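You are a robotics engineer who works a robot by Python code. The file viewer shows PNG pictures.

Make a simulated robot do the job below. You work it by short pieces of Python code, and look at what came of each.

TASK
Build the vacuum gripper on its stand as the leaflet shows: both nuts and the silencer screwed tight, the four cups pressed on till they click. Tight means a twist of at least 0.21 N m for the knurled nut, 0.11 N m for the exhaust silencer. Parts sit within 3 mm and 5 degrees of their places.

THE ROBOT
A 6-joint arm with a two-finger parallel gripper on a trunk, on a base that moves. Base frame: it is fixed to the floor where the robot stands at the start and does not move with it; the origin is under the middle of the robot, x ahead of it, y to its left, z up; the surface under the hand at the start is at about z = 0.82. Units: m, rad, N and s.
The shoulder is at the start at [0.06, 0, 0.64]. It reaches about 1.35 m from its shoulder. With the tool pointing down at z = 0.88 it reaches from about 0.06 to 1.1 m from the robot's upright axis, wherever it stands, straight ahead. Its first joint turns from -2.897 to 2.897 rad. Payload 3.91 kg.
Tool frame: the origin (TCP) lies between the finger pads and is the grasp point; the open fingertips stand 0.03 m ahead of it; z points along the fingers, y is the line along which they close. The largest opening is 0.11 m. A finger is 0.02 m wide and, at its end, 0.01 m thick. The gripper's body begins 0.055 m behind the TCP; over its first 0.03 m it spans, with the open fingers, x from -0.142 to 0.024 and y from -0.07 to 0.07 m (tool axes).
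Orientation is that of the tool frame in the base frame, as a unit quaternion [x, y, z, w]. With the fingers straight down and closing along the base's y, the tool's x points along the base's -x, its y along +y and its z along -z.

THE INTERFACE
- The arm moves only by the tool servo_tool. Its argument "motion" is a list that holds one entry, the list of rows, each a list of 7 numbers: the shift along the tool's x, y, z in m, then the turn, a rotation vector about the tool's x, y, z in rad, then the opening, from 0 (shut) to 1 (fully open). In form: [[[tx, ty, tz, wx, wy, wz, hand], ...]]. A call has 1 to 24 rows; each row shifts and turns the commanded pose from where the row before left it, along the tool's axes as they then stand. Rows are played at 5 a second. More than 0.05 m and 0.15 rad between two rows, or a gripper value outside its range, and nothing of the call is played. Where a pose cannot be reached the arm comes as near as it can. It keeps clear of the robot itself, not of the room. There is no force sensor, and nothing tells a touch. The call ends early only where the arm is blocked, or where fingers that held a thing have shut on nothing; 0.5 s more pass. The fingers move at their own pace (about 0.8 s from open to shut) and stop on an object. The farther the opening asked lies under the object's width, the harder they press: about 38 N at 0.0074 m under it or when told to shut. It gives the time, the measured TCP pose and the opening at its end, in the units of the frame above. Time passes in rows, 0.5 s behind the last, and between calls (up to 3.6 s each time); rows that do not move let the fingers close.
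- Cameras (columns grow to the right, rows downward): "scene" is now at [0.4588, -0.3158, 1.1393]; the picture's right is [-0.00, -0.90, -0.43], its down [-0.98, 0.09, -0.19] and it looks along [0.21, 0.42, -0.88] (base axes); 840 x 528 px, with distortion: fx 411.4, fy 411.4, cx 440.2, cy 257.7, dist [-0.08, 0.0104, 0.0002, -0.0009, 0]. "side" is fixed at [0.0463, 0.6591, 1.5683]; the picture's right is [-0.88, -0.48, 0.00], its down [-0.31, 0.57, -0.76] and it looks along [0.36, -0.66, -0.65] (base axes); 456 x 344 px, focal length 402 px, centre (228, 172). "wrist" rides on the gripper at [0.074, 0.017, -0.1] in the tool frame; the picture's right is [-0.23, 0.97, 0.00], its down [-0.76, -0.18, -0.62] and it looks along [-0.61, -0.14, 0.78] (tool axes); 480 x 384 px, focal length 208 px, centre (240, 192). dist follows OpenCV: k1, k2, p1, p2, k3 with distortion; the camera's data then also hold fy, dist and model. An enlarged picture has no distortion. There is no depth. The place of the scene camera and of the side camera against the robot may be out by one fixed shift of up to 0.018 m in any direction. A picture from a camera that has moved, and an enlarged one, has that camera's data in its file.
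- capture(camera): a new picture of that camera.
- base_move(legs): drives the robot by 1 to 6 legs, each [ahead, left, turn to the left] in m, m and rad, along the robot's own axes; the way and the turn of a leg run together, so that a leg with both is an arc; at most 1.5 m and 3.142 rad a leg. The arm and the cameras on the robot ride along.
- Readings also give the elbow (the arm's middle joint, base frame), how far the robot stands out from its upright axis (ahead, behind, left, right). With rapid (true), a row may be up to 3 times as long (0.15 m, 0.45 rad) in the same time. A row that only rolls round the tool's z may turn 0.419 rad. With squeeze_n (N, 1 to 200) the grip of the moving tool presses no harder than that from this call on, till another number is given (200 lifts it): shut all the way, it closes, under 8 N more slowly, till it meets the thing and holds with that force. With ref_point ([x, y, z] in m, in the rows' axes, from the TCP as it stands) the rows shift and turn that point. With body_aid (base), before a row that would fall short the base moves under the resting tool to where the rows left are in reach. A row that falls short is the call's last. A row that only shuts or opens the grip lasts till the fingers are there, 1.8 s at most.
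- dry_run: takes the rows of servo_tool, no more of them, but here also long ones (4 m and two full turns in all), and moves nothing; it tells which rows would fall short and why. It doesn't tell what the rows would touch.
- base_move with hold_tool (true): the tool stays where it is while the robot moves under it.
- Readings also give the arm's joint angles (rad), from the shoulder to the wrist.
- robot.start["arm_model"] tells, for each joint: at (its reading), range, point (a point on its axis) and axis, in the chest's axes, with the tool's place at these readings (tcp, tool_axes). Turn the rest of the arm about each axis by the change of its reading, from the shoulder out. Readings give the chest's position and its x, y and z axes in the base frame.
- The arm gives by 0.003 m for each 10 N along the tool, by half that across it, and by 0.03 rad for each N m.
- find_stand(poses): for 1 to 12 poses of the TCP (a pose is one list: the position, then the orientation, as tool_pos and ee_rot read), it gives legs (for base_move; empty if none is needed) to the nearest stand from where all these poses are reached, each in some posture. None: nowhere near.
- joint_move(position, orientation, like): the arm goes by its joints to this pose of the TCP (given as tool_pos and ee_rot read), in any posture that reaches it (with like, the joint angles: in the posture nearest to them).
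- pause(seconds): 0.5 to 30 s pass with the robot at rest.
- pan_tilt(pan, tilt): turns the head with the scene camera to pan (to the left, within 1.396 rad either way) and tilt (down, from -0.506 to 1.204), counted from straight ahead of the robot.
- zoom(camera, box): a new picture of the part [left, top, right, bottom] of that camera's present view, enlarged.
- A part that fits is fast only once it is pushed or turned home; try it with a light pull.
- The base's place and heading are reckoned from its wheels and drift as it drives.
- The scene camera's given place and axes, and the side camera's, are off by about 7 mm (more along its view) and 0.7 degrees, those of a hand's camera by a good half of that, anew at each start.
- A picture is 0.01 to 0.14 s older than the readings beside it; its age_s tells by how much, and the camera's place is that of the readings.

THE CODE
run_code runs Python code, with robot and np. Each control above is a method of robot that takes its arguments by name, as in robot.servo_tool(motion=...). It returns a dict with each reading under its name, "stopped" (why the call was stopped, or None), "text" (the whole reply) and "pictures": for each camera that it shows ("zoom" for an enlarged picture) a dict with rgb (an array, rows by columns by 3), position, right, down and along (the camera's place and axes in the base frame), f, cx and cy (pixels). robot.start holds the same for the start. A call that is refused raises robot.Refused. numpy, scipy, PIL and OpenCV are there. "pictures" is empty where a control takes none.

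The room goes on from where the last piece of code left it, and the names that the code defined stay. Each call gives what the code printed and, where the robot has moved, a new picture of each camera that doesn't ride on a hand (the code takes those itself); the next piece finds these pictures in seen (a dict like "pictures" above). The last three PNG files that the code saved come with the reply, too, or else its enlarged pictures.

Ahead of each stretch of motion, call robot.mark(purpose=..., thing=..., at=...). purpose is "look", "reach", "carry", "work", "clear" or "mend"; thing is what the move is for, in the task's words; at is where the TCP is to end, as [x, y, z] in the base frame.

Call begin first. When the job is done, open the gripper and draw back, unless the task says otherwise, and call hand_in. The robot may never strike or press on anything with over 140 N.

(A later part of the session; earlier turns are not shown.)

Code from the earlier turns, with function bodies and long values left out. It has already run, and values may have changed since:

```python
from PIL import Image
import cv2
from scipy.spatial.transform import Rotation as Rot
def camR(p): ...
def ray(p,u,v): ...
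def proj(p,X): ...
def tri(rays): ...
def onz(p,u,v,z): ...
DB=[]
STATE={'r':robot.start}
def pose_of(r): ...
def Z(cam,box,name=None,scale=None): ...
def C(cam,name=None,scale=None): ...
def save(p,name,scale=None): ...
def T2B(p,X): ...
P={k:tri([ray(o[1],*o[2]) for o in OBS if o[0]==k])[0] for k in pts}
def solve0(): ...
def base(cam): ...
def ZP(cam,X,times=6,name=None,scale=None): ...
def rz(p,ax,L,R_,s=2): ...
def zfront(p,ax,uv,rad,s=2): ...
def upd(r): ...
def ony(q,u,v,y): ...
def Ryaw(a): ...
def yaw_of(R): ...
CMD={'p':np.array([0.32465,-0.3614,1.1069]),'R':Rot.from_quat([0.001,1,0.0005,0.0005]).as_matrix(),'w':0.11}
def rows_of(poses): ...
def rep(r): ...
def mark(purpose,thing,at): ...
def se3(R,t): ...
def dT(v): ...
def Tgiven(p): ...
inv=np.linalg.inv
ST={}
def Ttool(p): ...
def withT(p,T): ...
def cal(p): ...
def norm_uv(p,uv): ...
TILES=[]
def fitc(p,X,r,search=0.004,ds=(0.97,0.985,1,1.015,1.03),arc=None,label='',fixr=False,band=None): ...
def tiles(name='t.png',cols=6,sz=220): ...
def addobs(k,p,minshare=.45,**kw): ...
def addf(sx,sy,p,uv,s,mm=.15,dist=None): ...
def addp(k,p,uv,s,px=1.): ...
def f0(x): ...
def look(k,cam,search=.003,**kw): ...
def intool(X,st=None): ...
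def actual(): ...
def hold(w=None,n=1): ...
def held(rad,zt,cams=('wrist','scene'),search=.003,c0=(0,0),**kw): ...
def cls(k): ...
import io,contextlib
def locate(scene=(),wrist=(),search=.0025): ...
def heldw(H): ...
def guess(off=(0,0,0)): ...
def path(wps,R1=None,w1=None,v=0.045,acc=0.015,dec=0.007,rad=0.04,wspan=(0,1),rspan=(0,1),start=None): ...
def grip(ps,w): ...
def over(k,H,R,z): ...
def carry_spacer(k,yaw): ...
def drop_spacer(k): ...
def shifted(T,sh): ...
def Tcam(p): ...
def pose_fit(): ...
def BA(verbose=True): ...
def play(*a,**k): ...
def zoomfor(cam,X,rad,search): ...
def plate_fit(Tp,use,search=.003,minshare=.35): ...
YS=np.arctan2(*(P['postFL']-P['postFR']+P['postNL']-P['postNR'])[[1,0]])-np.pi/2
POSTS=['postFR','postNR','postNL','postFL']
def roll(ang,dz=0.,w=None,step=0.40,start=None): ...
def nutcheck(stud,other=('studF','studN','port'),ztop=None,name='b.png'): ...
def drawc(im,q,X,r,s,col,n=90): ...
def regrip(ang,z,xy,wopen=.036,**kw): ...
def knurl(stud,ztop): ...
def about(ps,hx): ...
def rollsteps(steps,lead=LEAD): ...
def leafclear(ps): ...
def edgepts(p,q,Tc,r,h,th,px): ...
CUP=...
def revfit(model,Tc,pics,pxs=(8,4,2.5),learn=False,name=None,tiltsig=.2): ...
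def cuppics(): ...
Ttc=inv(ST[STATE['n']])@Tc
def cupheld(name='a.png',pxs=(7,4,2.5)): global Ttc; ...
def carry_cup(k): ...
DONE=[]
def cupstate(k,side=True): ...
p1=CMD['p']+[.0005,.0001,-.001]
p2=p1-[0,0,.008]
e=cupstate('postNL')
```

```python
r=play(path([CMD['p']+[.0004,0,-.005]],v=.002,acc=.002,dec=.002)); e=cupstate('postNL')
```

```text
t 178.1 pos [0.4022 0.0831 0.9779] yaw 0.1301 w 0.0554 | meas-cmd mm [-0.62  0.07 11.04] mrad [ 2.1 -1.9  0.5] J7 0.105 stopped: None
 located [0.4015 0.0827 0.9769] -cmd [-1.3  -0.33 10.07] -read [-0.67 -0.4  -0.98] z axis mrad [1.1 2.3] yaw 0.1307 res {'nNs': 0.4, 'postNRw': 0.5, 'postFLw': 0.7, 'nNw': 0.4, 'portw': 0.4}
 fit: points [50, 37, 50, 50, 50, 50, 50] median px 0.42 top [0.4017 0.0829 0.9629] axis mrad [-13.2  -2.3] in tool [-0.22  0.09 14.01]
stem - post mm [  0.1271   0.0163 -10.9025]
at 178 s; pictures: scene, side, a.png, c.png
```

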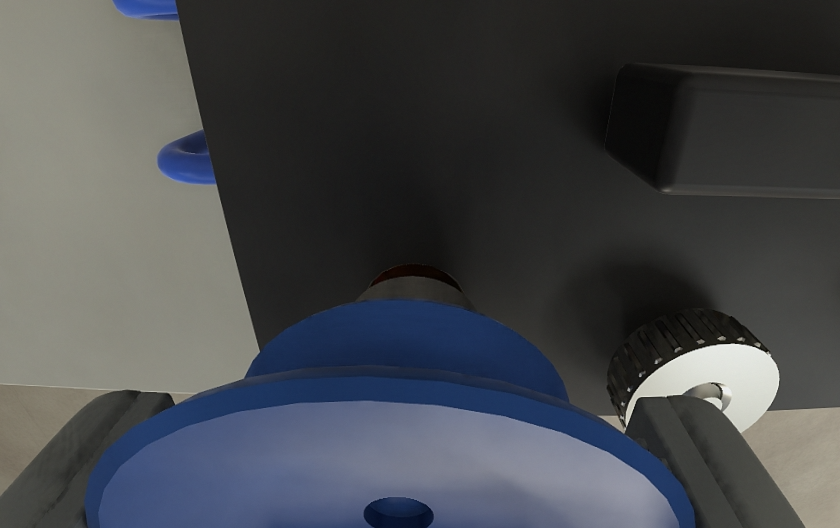

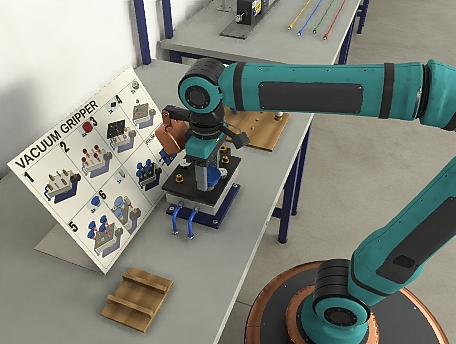

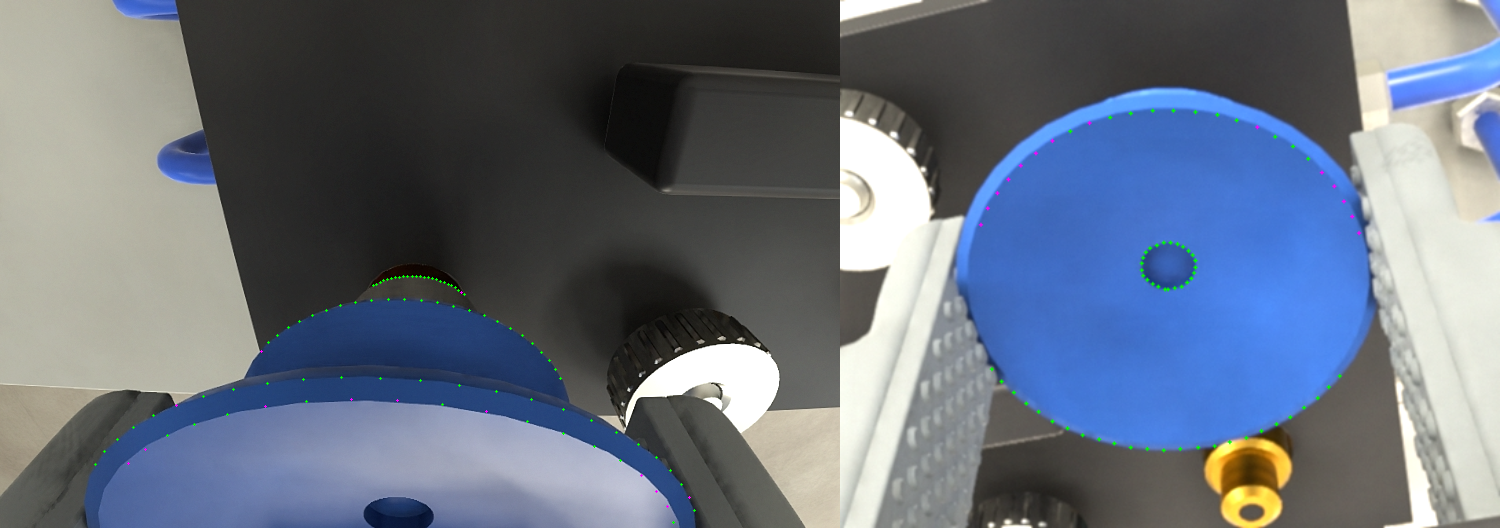

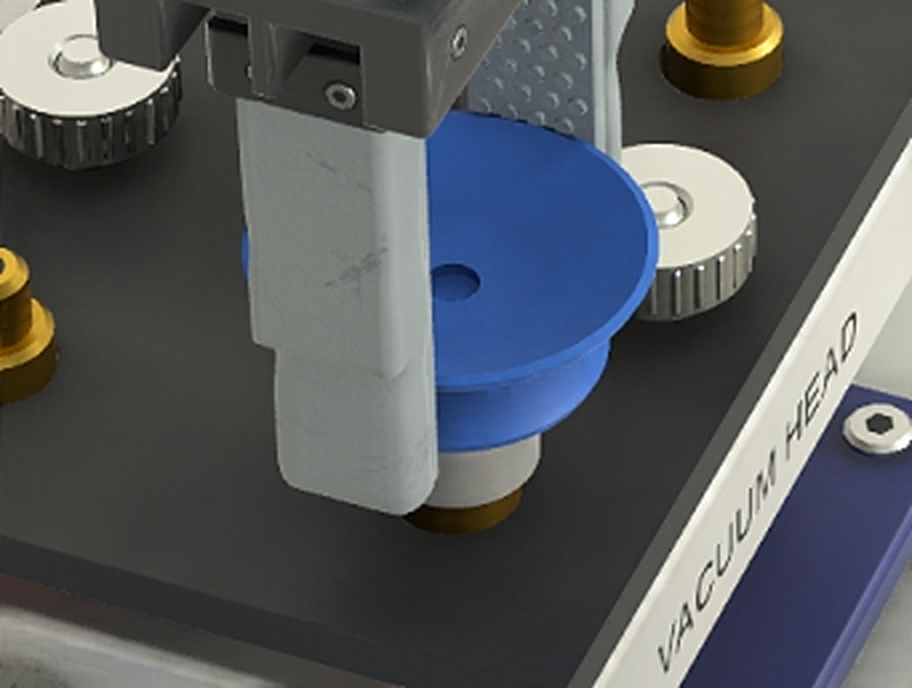

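```python
cands=[p for p in DB if p['st']==52 and p['cam']=='scene' and 'dist' in p]
p=cands[0]; q=cal(p); s_=4; X=P['postFL']
im=cv2.resize(p['rgb'],None,fx=s_,fy=s_,interpolation=cv2.INTER_CUBIC)
for h,rr,col in ((-.0102,.006,(0,255,0)),(-.0102,.0078,(0,255,0)),(-.0122,.006,(255,0,0)),(-.0122,.0078,(255,0,0)),(-.0002,.0045,(0,255,255))): drawc(im,q,X+[0,0,h],rr,s_,col)
u,v=(proj(q,X-[0,0,.008])[0]*s_).astype(int); Image.fromarray(im[v-350:v+350,u-400:u+400]).save('a.png')
```

```text
at 178 s; pictures: a.png
```

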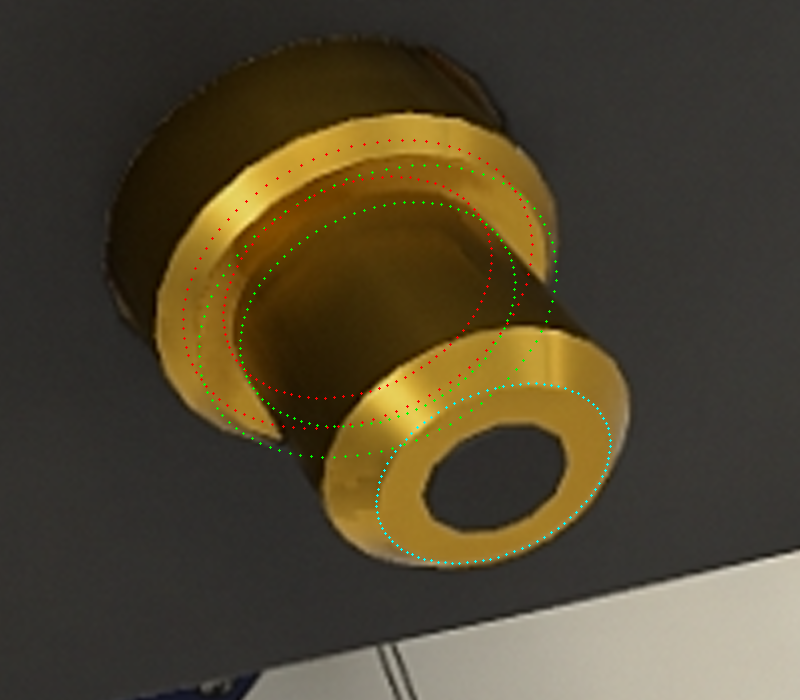

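```python
a=actual().copy()
r=play(path([np.r_[CMD['p'][:2]+[-.0005,0],a[2]+.003]],v=.005,acc=.004,dec=.003)); e=cupstate('postNL')
```

```text
t 179.3 pos [0.4025 0.0831 0.9779] yaw 0.1301 w 0.0554 | meas-cmd mm [ 0.18  0.07 -2.02] mrad [-0.1  2.   0.5] J7 0.105 stopped: None
 located [0.4019 0.0828 0.9769] -cmd [-0.43 -0.27 -3.04] -read [-0.6  -0.34 -1.02] z axis mrad [-1.9  1.6] yaw 0.1306 res {'nNs': 0.3, 'postNRw': 0.4, 'postFLw': 0.7, 'nNw': 0.3, 'portw': 0.4}
 fit: points [50, 38, 50, 50, 50, 50, 50] median px 0.42 top [0.4021 0.0829 0.9629] axis mrad [-4.1 -1. ] in tool [-0.21  0.1  13.97]
stem - post mm [  0.0895   0.0224 -10.9136]
at 179 s; pictures: scene, side, a.png, c.png
```

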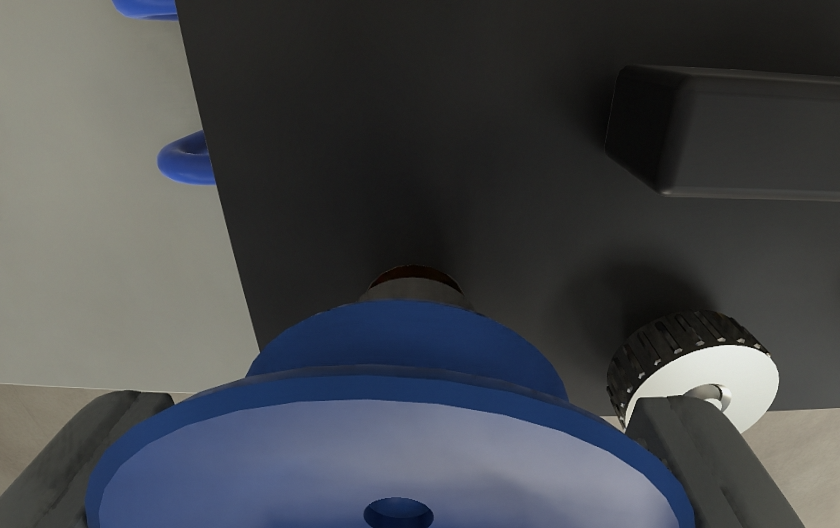

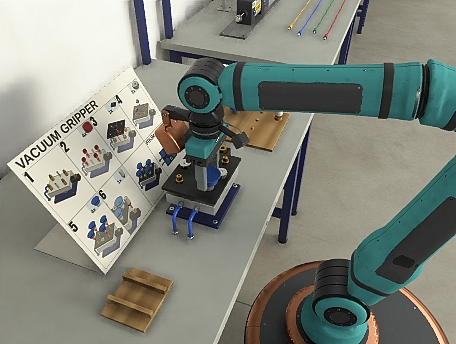

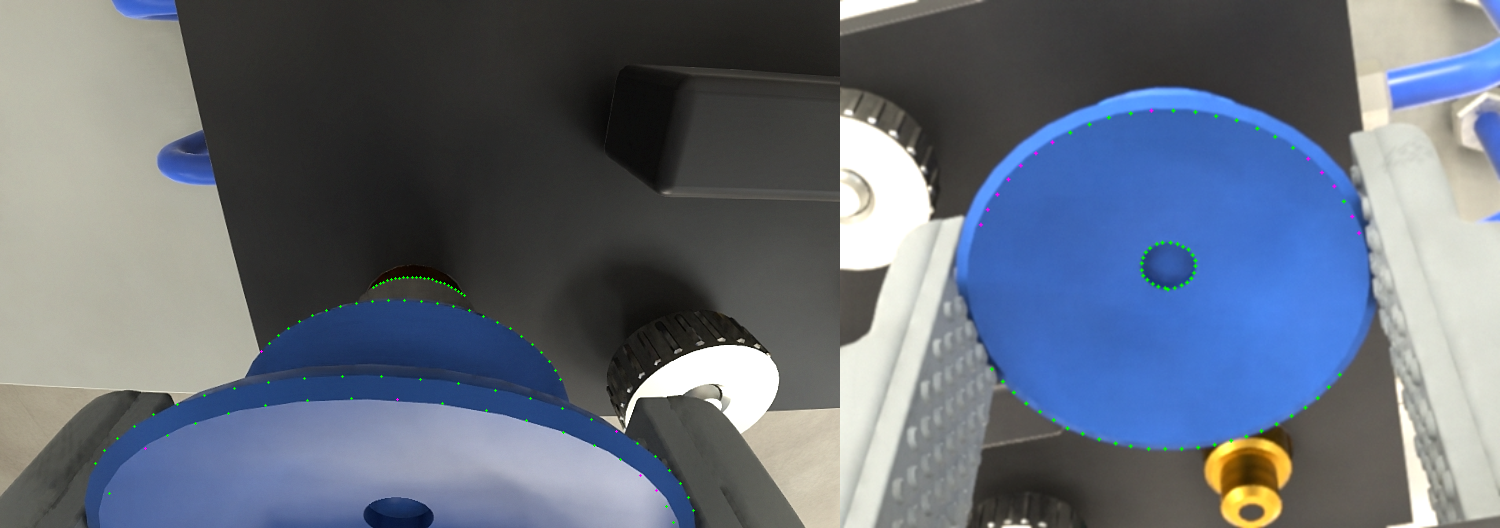

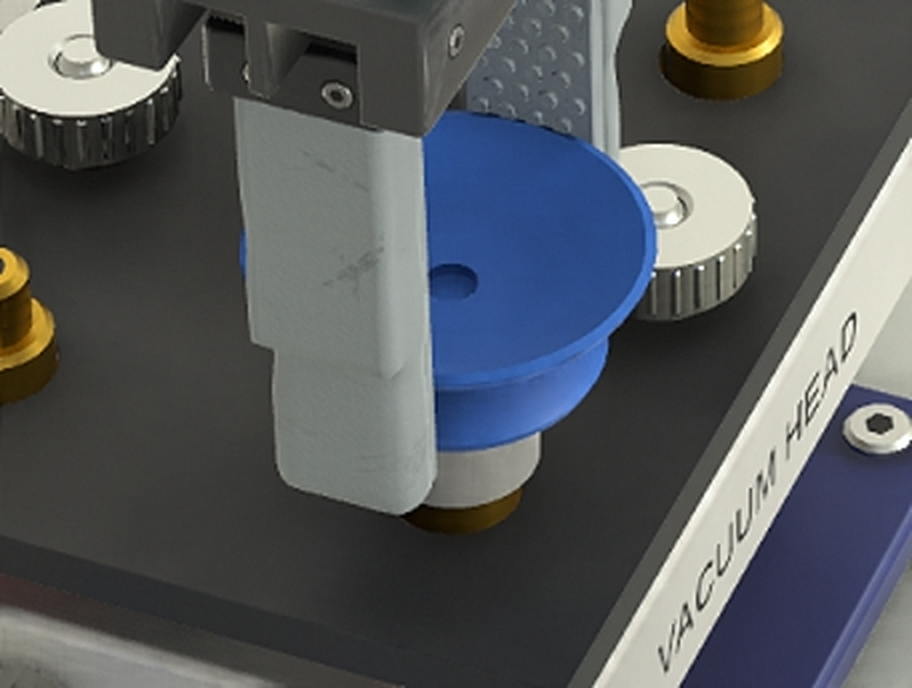

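```python
def release_cup(k):
    mark('clear','cup',np.r_[CMD['p'][:2],1.02]); play([(np.r_[CMD['p'][:2],actual()[2]],CMD['R'],0.)]+[(np.r_[CMD['p'][:2],actual()[2]],CMD['R'],0.074)]); DONE.append(k); guess(); TILES.clear()
    locate(['nN','nF'],[x for x in POSTS if x not in DONE]+['nN','nF','port'],search=.004); TILES.clear()
    revfit(CUP,se3(np.eye(3),np.r_[P[k][:2],.9629]),cuppics()); CMD['p']=actual().copy()
def fetch_cup(c,others=()):
    global Ttc
    tgt=np.r_[P[c][:2],P[c][2]+.014]; mark('reach','cup',tgt)
    ps=path([np.r_[CMD['p'][:2],1.025],np.r_[tgt[:2],1.0],tgt],Ryaw(YS),0.074,rad=[(.022,.05),(.09,.07)],dec=.005); print(leafclear(ps)); assert leafclear(ps)>.025
    r=play(grip(ps,0.)); guess(); TILES.clear()
    locate([],[c]+list(others),search=.004); TILES.clear(); Ttc=inv(ST[STATE['n']])@se3(np.eye(3),P[c]); cupheld(pxs=(10,6,4,2.5))
release_cup('postNL'); fetch_cup('c2',['c3','c4'])
```

```text
t 180.0 pos [0.4021 0.0814 0.9778] yaw 0.1301 w 0.0744 | meas-cmd mm [-0.22 -1.63  0.92] mrad [-0.1  2.   0.5] J7 0.105 stopped: None
 located [0.4019 0.0826 0.9773] -cmd [-0.37 -0.44  0.4 ] -read [-0.15  1.19 -0.53] z axis mrad [-2.3  1.8] yaw 0.1306 res {'nNs': 0.2, 'postNRw': 0.5, 'postFLw': 0.7, 'nNw': 0.5, 'nFw': 0.9, 'portw': 0.3}
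 fit: points [50, 37, 50, 50, 50, 50, 50] median px 0.41 top [0.402  0.0829 0.9629] axis mrad [-5.6 -1.1] in tool [-0.13  0.24 14.38]
0.045
t 185.3 pos [ 0.6341 -0.2636  0.8834] yaw 0.1301 w 0.0554 | meas-cmd mm [-1.39 -1.73  0.82] mrad [ 2.3 -3.9  0.5] J7 -0.564 stopped: None
 located [ 0.6347 -0.2637  0.8821] -cmd [-0.79 -1.83 -0.53] -read [ 0.6  -0.1  -1.34] z axis mrad [3.8 2.6] yaw 0.1303 res {'c3w': 0.3, 'c4w': 0.2}
 fit: points [50, 36, 50, 50, 50, 50, 50] median px 0.28 top [ 0.6357 -0.2634  0.8687] axis mrad [ -0.1 -15.8] in tool [-1.    0.09 13.41]
at 185 s; pictures: scene, side, a.png
```

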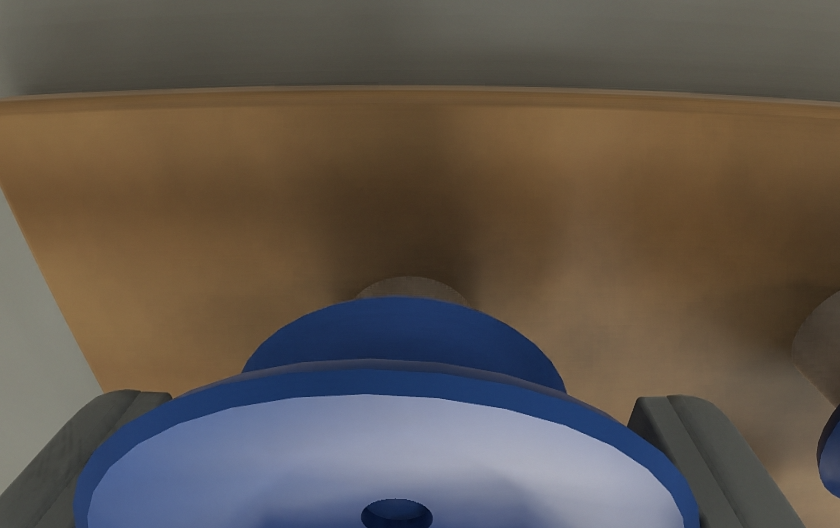

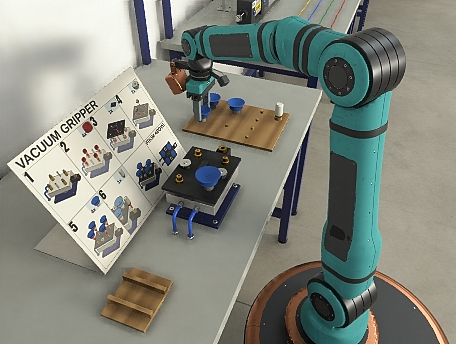

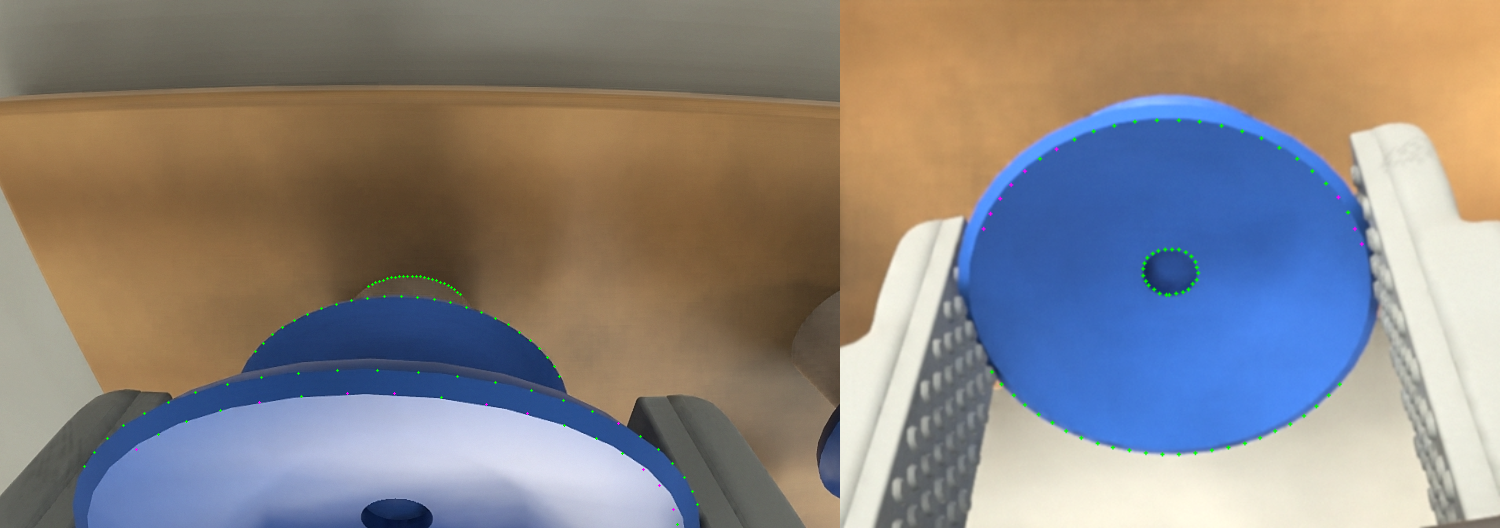

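```python
def carry_cup(k):
    R=Ryaw(YS); R=Rot.from_rotvec(np.cross(R@Ttc[:3,2],[0,0,1])).as_matrix()@R
    B=(Ttc@[0,0,-.039,1])[:3]; tgt=over(k,B,R,0.9346+.005+B[2]); mark('carry','cup',tgt)
    ps=path([np.r_[CMD['p'][:2],1.025],np.r_[tgt[:2],1.035],tgt],R,rad=[(.075,.09),(.06,.03)],acc=.01,dec=.004,rspan=(.2,.8)); lc=leafclear(ps); print(len(ps),lc); assert lc>.025
    play(ps); return cupstate(k)
e=carry_cup('postFL')
```

```text
20 0.038
t 189.6 pos [0.4736 0.0924 0.9897] yaw 0.1301 w 0.0554 | meas-cmd mm [-0.91 -0.03 -2.31] mrad [ 1.5 -1.1  0.5] J7 0.096 stopped: None
 located [0.4741 0.0929 0.991 ] -cmd [-0.42  0.49 -1.02] -read [0.49 0.52 1.29] z axis mrad [  3.4 -12.2] yaw 0.1312 res {'nFs': 0.7, 'postFRw': 0.5, 'postNRw': 0.5, 'nNw': 0.1, 'portw': 0.4}
 fit: points [50, 37, 50, 50, 50, 50, 50] median px 0.45 top [0.4752 0.0928 0.9776] axis mrad [ 0.1 -2.4] in tool [-1.06 -0.05 13.38]
stem - post mm [-0.3558  0.4704  3.7998]
at 190 s; pictures: scene, side, a.png, c.png
```

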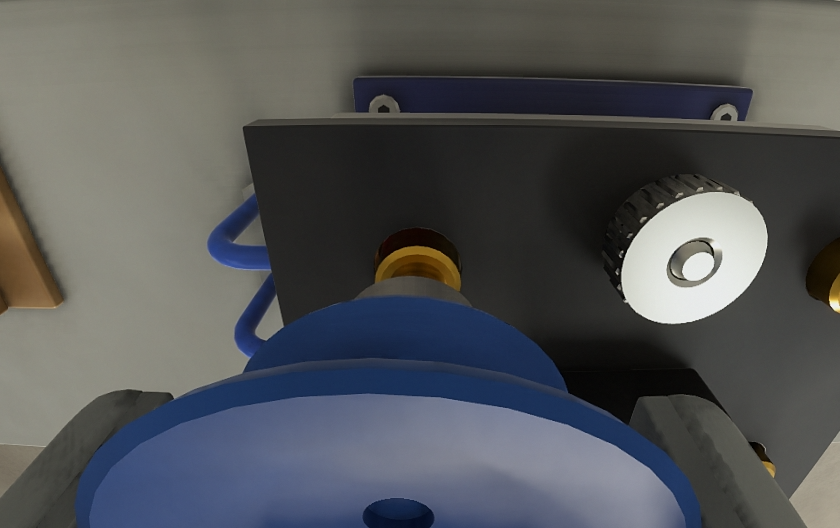

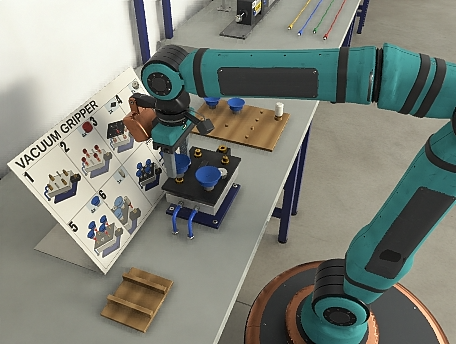

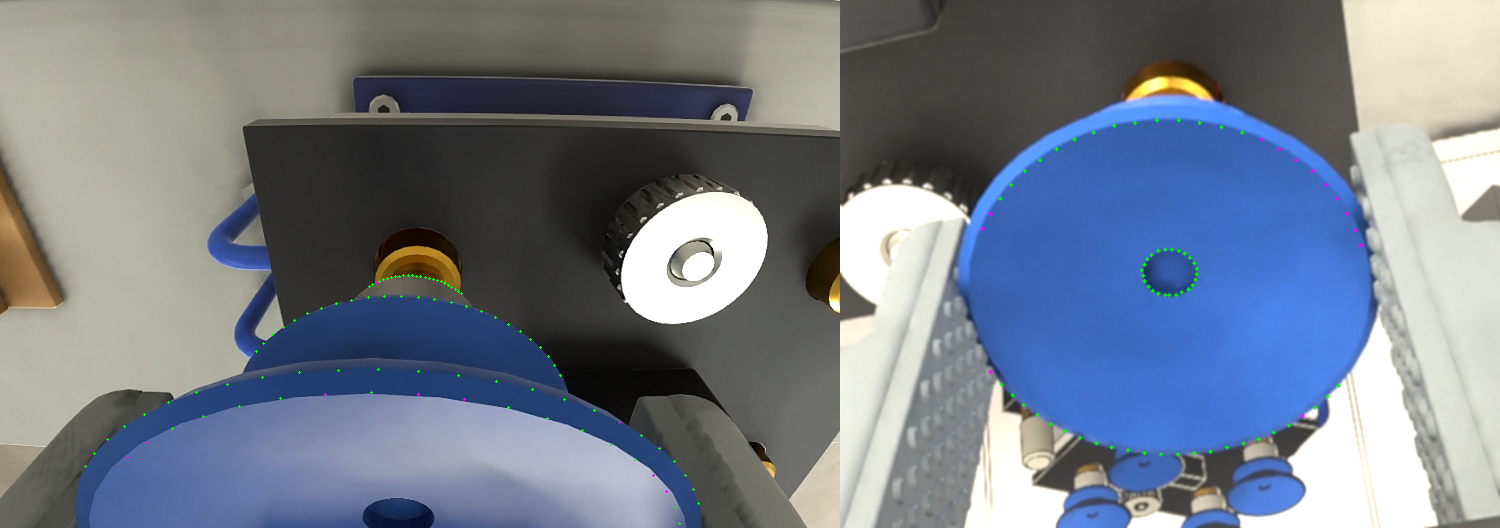

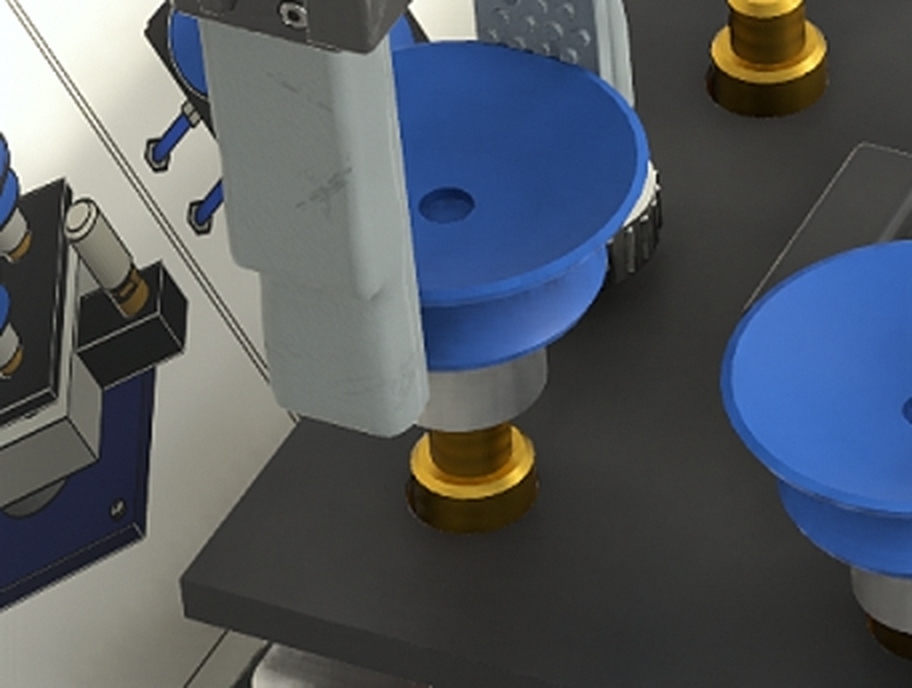

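```python
def press_cup(k,e):
    assert np.abs(e[:2]).max()<.0016 and e[2]>.002
    CMD['p']=actual().copy(); mark('work','cup',CMD['p']-e-[0,0,.011])
    p1=CMD['p']+[-e[0]+.0002,-e[1]*.85,-.0015]; p2=np.r_[p1[0]+.0008,p1[1],CMD['p'][2]-e[2]-.021]
    ps=[(p1,CMD['R'],0.)]; play(ps+path([p2],v=.003,acc=.002,dec=.002,start=ps[0])); return cupstate(k)
def pull_cup(k):
    a=actual().copy(); play(path([np.r_[CMD['p'][:2]+[-.0006,0],a[2]+.003]],v=.005,acc=.004,dec=.003)); return cupstate(k)
e=press_cup('postFL',e)
if e[2]<-.0107: e=pull_cup('postFL')
```

```text
t 191.9 pos [0.4747 0.0925 0.9768] yaw 0.1301 w 0.0554 | meas-cmd mm [-0.74 -0.02 10.61] mrad [ 5.5 -0.8  0.5] J7 0.093 stopped: None
 located [0.4748 0.0923 0.9762] -cmd [-0.6  -0.25  9.96] -read [ 0.14 -0.23 -0.65] z axis mrad [ 3.6 -8.4] yaw 0.1312 res {'nFs': 0.6, 'postFRw': 0.5, 'postNRw': 0.5, 'nNw': 0.2, 'portw': 0.3}
 fit: points [50, 38, 50, 50, 50, 50, 50] median px 0.48 top [0.476  0.0923 0.9628] axis mrad [10.5 -4.9] in tool [-1.09 -0.   13.37]
stem - post mm [  0.0196   0.0208 -11.0205]
t 193.1 pos [0.4749 0.0925 0.9769] yaw 0.1301 w 0.0554 | meas-cmd mm [ 0.06 -0.02 -2.25] mrad [7.1 5.3 0.5] J7 0.091 stopped: None
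 located [0.4751 0.0922 0.9762] -cmd [ 0.3  -0.3  -2.91] -read [ 0.24 -0.28 -0.65] z axis mrad [-1.6 -8.1] yaw 0.1312 res {'nFs': 0.4, 'postFRw': 0.5, 'postNRw': 0.2, 'nNw': 0.4, 'portw': 0.3}
 fit: points [50, 37, 50, 50, 50, 50, 50] median px 0.46 top [0.4762 0.0923 0.9629] axis mrad [16.1 -5.3] in tool [-1.06  0.01 13.34]
stem - post mm [ -0.0059  -0.0034 -10.9026]
at 193 s; pictures: scene, side, a.png, c.png
```

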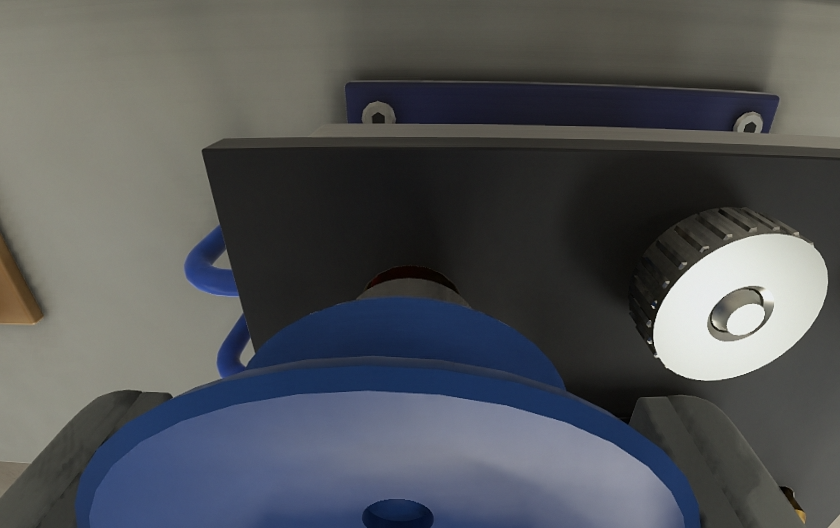

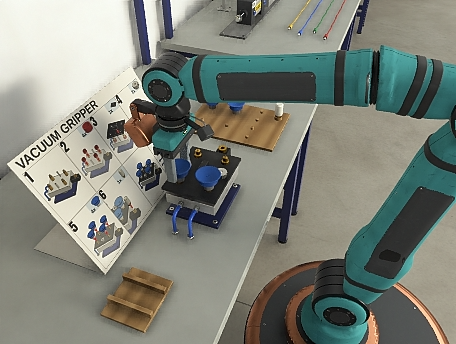

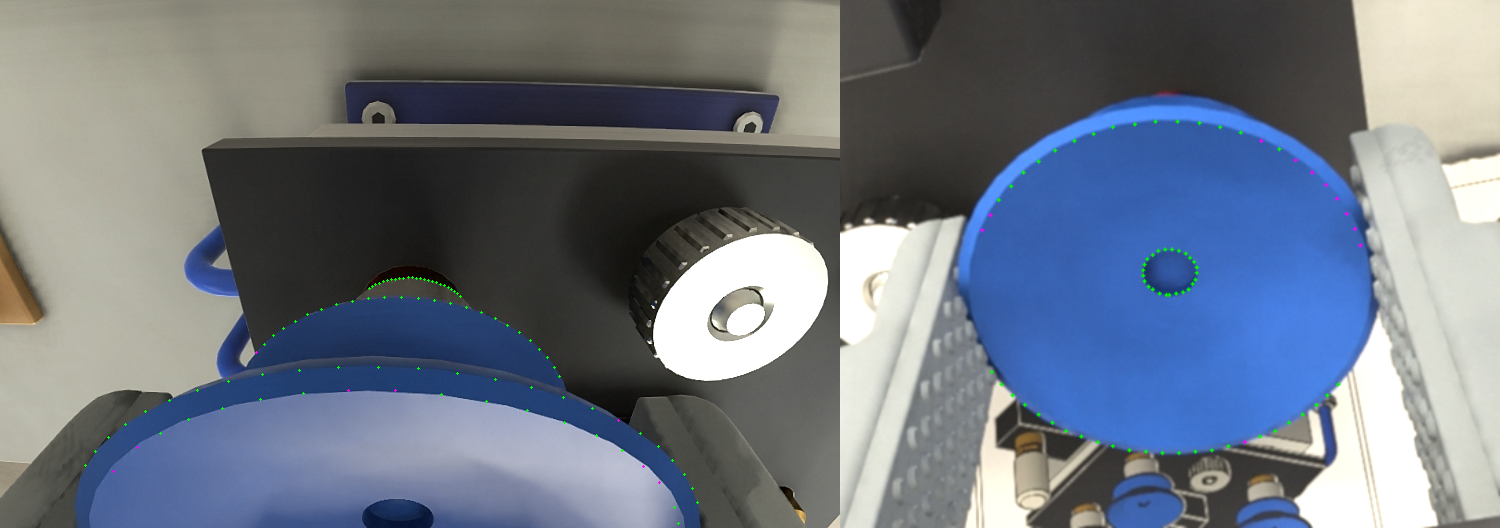

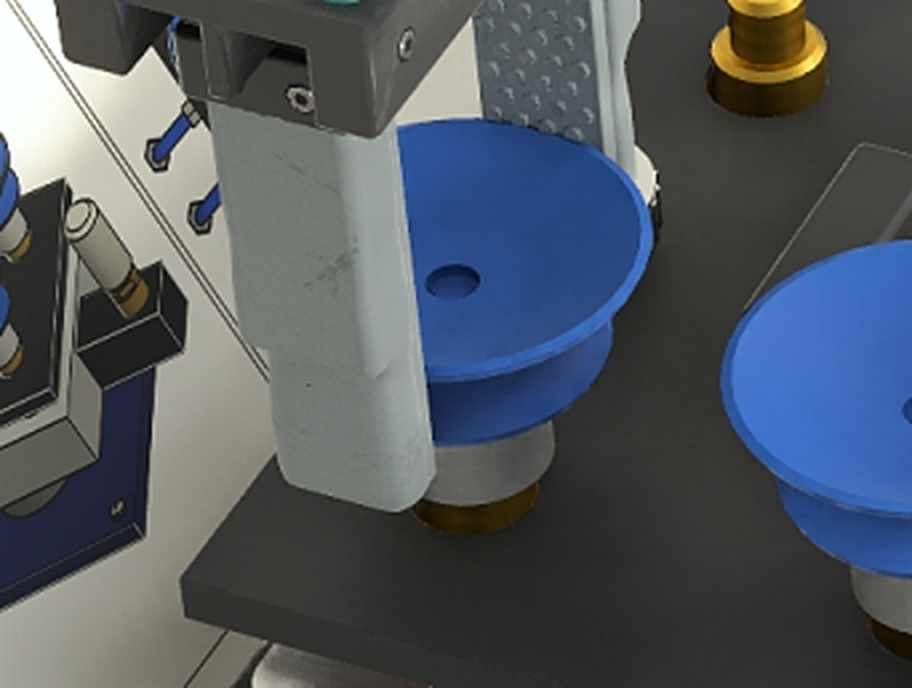

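```python
release_cup('postFL'); fetch_cup('c3',['c4','sil'])
assert STATE['r']['width']>.053 and np.abs(Ttc[:2,2]).max()<.05 and np.abs(Ttc[:2,3]).max()<.003
e=carry_cup('postNR')
```

```text
t 193.8 pos [0.4755 0.0926 0.9766] yaw 0.1300 w 0.0743 | meas-cmd mm [0.66 0.08 0.35] mrad [-0.2 -5.2  0.5] J7 0.098 stopped: None
 located [0.4758 0.0926 0.9765] -cmd [0.97 0.1  0.25] -read [ 0.31  0.02 -0.1 ] z axis mrad [  7.8 -15.1] yaw 0.1311 res {'nFs': 1.0, 'postFRw': 0.7, 'postNRw': 0.5, 'nNw': 0.4, 'portw': 0.4}
 fit: points [48, 30, 50, 50, 50, 50, 49] median px 0.38 top [0.4761 0.0923 0.9629] axis mrad [13.6 -1.1] in tool [-0.16 -0.09 13.63]
0.077
t 199.0 pos [ 0.5615 -0.3605  0.8835] yaw 0.1321 w 0.0555 | meas-cmd mm [-0.76 -3.43  0.92] mrad [-4.  -0.3  2.5] J7 -0.75 stopped: None
 located [ 0.5615 -0.3605  0.8835] -cmd [-0.76 -3.43  0.92] -read [0. 0. 0.] z axis mrad [ 0.3 -4. ] yaw 0.1321 res {}
 fit: points [29, 22, 27, 50, 50, 38, 31] median px 0.68 top [ 0.5626 -0.3583  0.8688] axis mrad [ 6.5 58.2] in tool [-1.34  2.1  14.69]
Traceback (most recent call last):
  File "code77", line 2, in <module>
    assert STATE['r']['width']>.053 and np.abs(Ttc[:2,2]).max()<.05 and np.abs(Ttc[:2,3]).max()<.003
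           ^^^^^^^^^^^^^^^^^^^^^^^^^^^^^^^^^^^^^^^^^^^^^^^^^^^^^^^^^^^^^^^^^^^^^^^^^^^^^^^^^^^^^^^^^
AssertionError
at 199 s; pictures: scene, side, a.png
```

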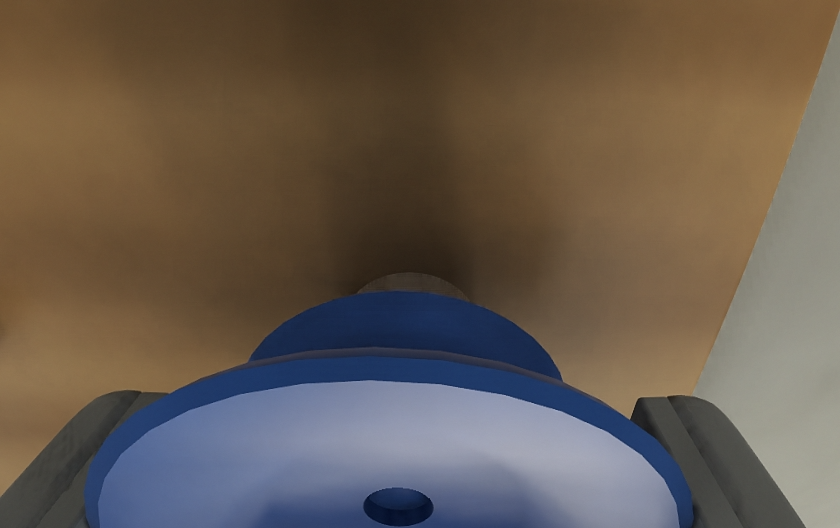

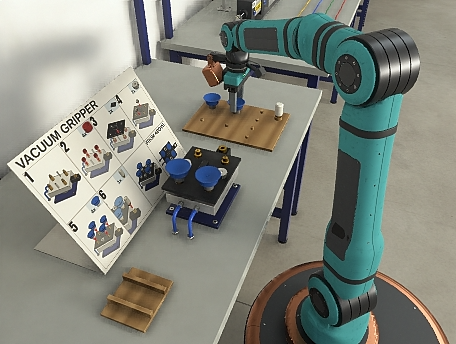

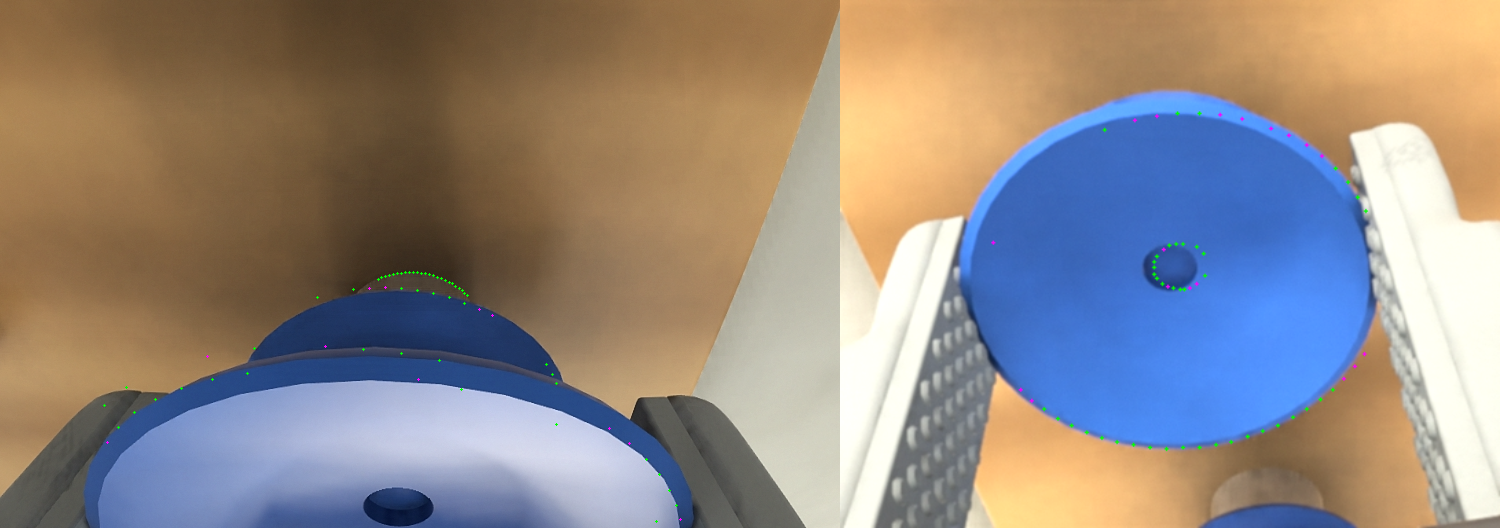

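```python
def cupinit():
    global Ttc
    T=ST[STATE['n']]; best=None
    p=Z('wrist',[175,118,305,222]); o=fitc(p,(T@[0,0,.0213,1])[:3],.0039,search=.004,label='dot'); TILES.clear()
    c=Tcam(p)[:3,3]; d=o[0]-c
    s=base('scene'); o2=fitc(s,o[0],.0039,search=.004,ds=(.95,1,1.05),label='dot'); TILES.clear(); c2=Tcam(s)[:3,3]; d2=o2[0]-c2
    X,e=tri([(c,d/np.linalg.norm(d)),(c2,d2/np.linalg.norm(d2))]); print('dot',intool(X)*1e3,e)
    Ttc=inv(T)@se3(np.eye(3),X+[0,0,.0073])
cupinit(); Tc=cupheld(pxs=(8,6,4,2.5))
```

```text
dot [-0.9105  0.1737 21.6927] [8.394679203784374e-06, 8.394679203665429e-06]
 fit: points [50, 40, 50, 50, 50, 50, 50] median px 0.28 top [ 0.5624 -0.3604  0.8689] axis mrad [  2.4 -11.4] in tool [-0.96  0.06 14.63]
at 199 s; pictures: a.png
```

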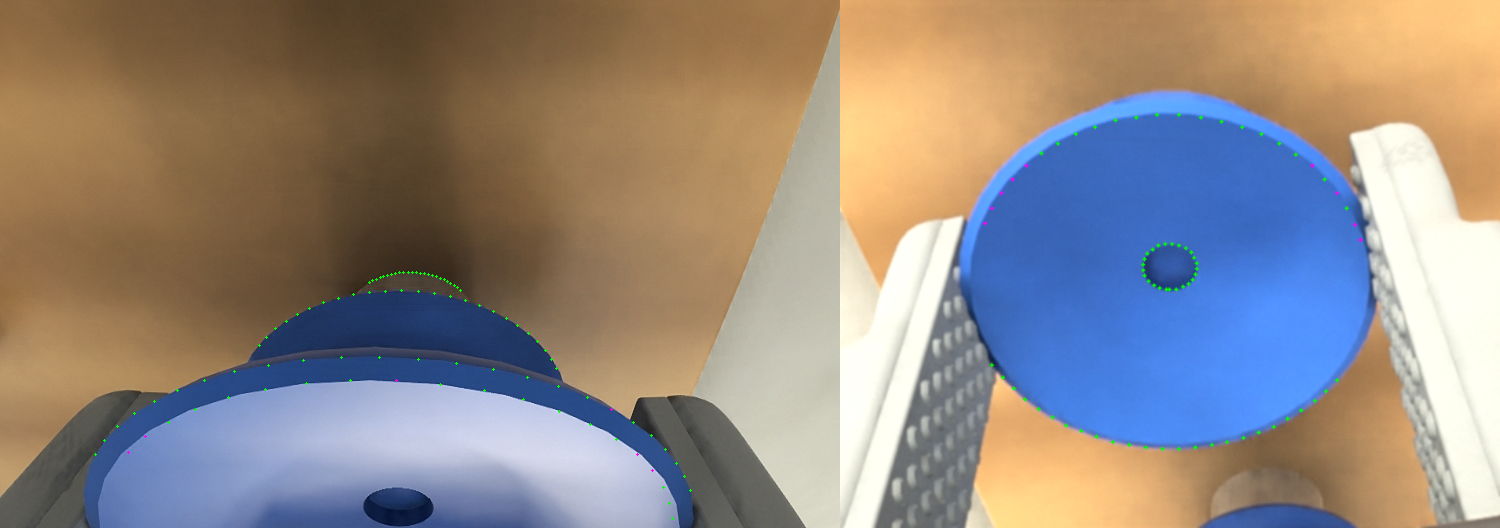

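```python
e=carry_cup('postNR')
```

```text
20 0.128
t 203.4 pos [ 0.4161 -0.0217  0.9931] yaw 0.1321 w 0.0555 | meas-cmd mm [ 1.49 -1.49 -0.13] mrad [-0.6  1.6  2.5] J7 -0.183 stopped: None
 located [ 0.415  -0.0215  0.9936] -cmd [ 0.44 -1.27  0.34] -read [-1.06  0.22  0.46] z axis mrad [  1.1 -15.9] yaw 0.1315 res {'nNs': 0.9, 'postFRw': 0.7, 'nNw': 0.7}
 fit: points [50, 42, 50, 50, 50, 50, 49] median px 0.50 top [ 0.416  -0.0217  0.9789] axis mrad [ 0.9 -0.6] in tool [-0.98 -0.09 14.7 ]
stem - post mm [ 0.4222 -1.4031  5.0486]
at 203 s; pictures: scene, side, a.png, c.png
```

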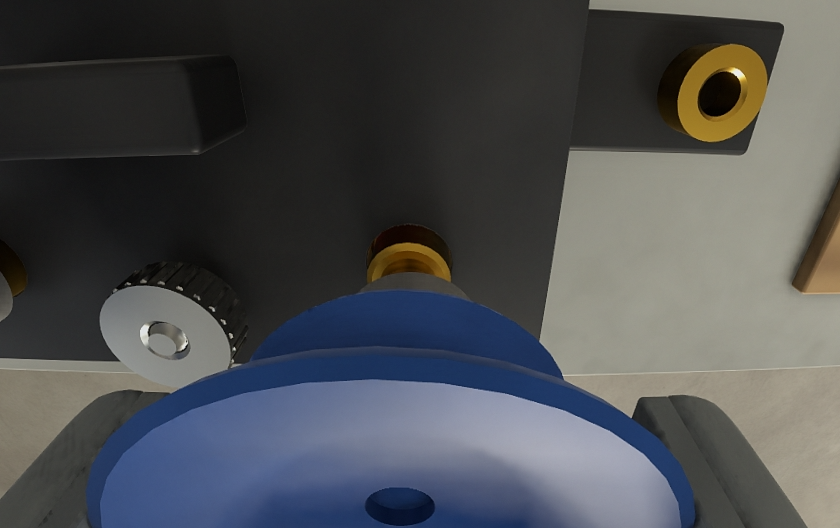

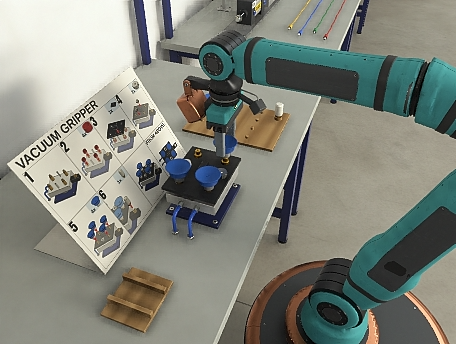

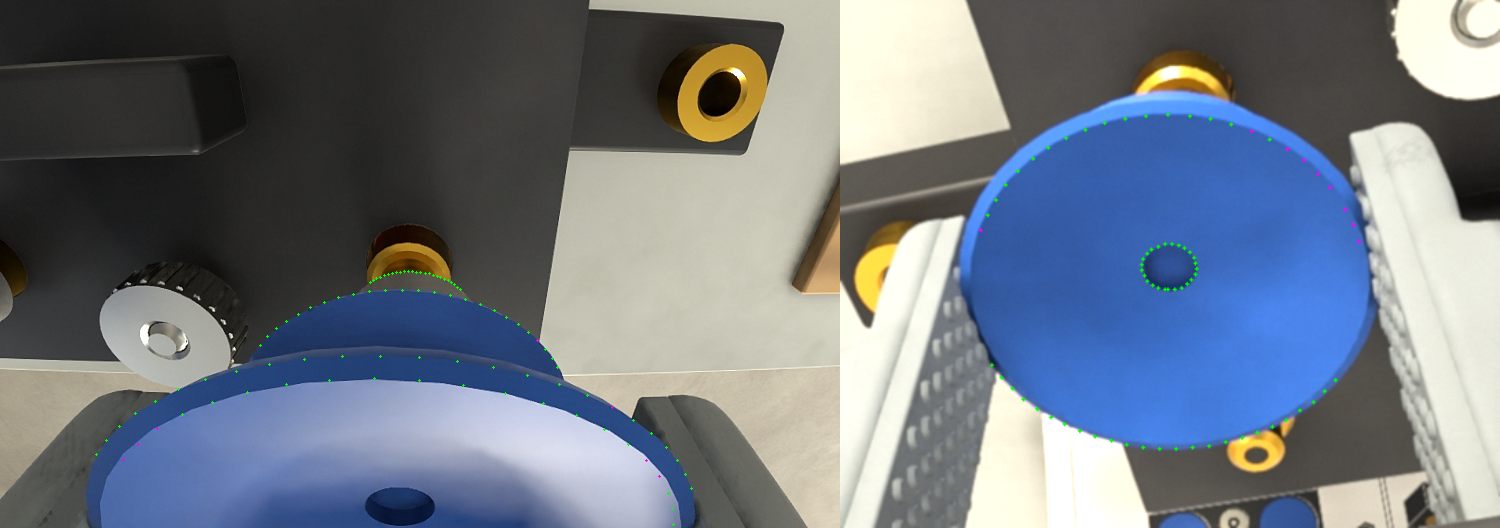

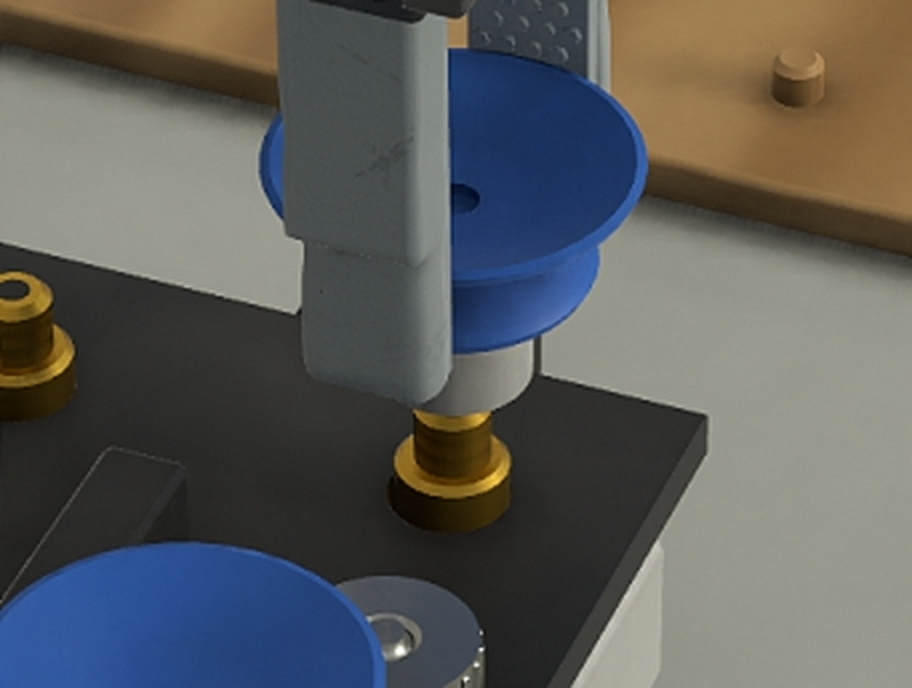

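```python
def press_cup(k,e):
    assert np.abs(e[:2]).max()<.0025 and e[2]>.002
    CMD['p']=actual().copy(); mark('work','cup',CMD['p']-e-[0,0,.011])
    p1=CMD['p']+[-e[0]+.0001,-e[1],-.0015]; p2=np.r_[p1[0]+.0006,p1[1],CMD['p'][2]-e[2]-.021]
    ps=[(p1,CMD['R'],0.)]; play(ps+path([p2],v=.003,acc=.002,dec=.002,start=ps[0])); return cupstate(k)
def cupstate(k,side=True):
    guess(); TILES.clear()
    with contextlib.redirect_stdout(io.StringIO()): locate(['nN','nF','port'],['nN','nF','port'],search=.006)
    TILES.clear(); locate(['nN','nF','port'],[x for x in POSTS if x!=k and x not in DONE]+['nN','nF','port'],search=.0015); TILES.clear()
    Tc=cupheld(); e=(Tc@[0,0,-.039,1])[:3]-P[k]; print('stem - post mm',e*1e3)
    if side: ZP('side',P[k]+[0,0,.01],8,'c.png')
    return e
e=press_cup('postNR',e)
if e[2]<-.0107: e=pull_cup('postNR')
```

```text
t 205.8 pos [ 0.4144 -0.0207  0.9777] yaw 0.1341 w 0.0555 | meas-cmd mm [-0.92 -0.62 10.19] mrad [-6.6  1.2  4.5] J7 -0.175 stopped: None
 located [ 0.4142 -0.0199  0.9775] -cmd [-1.1   0.23  9.97] -read [-0.18  0.85 -0.21] z axis mrad [  1.5 -20.2] yaw 0.1319 res {'nNs': 1.5, 'ports': 0.8, 'postFRw': 1.1, 'nNw': 0.9}
 fit: points [50, 40, 50, 50, 50, 50, 49] median px 0.53 top [ 0.4152 -0.0202  0.9628] axis mrad [-12.6   1.5] in tool [-0.99 -0.16 14.7 ]
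stem - post mm [  0.1486   0.0133 -11.017 ]
t 206.9 pos [ 0.4146 -0.0207  0.9777] yaw 0.1341 w 0.0555 | meas-cmd mm [-0.12 -0.62 -2.79] mrad [-4.7  3.3  4.5] J7 -0.175 stopped: None
 located [ 0.4145 -0.0201  0.9776] -cmd [-0.26  0.01 -2.91] -read [-0.14  0.63 -0.12] z axis mrad [ -0.4 -17.1] yaw 0.1330 res {'nNs': 0.6, 'ports': 0.6, 'postFRw': 1.1, 'nNw': 0.7}
 fit: points [50, 39, 50, 50, 50, 50, 49] median px 0.49 top [ 0.4155 -0.0203  0.9629] axis mrad [-5.8 -0.9] in tool [-1.01 -0.1  14.69]
stem - post mm [  0.1161   0.0087 -10.9235]
at 207 s; pictures: scene, side, a.png, c.png
```

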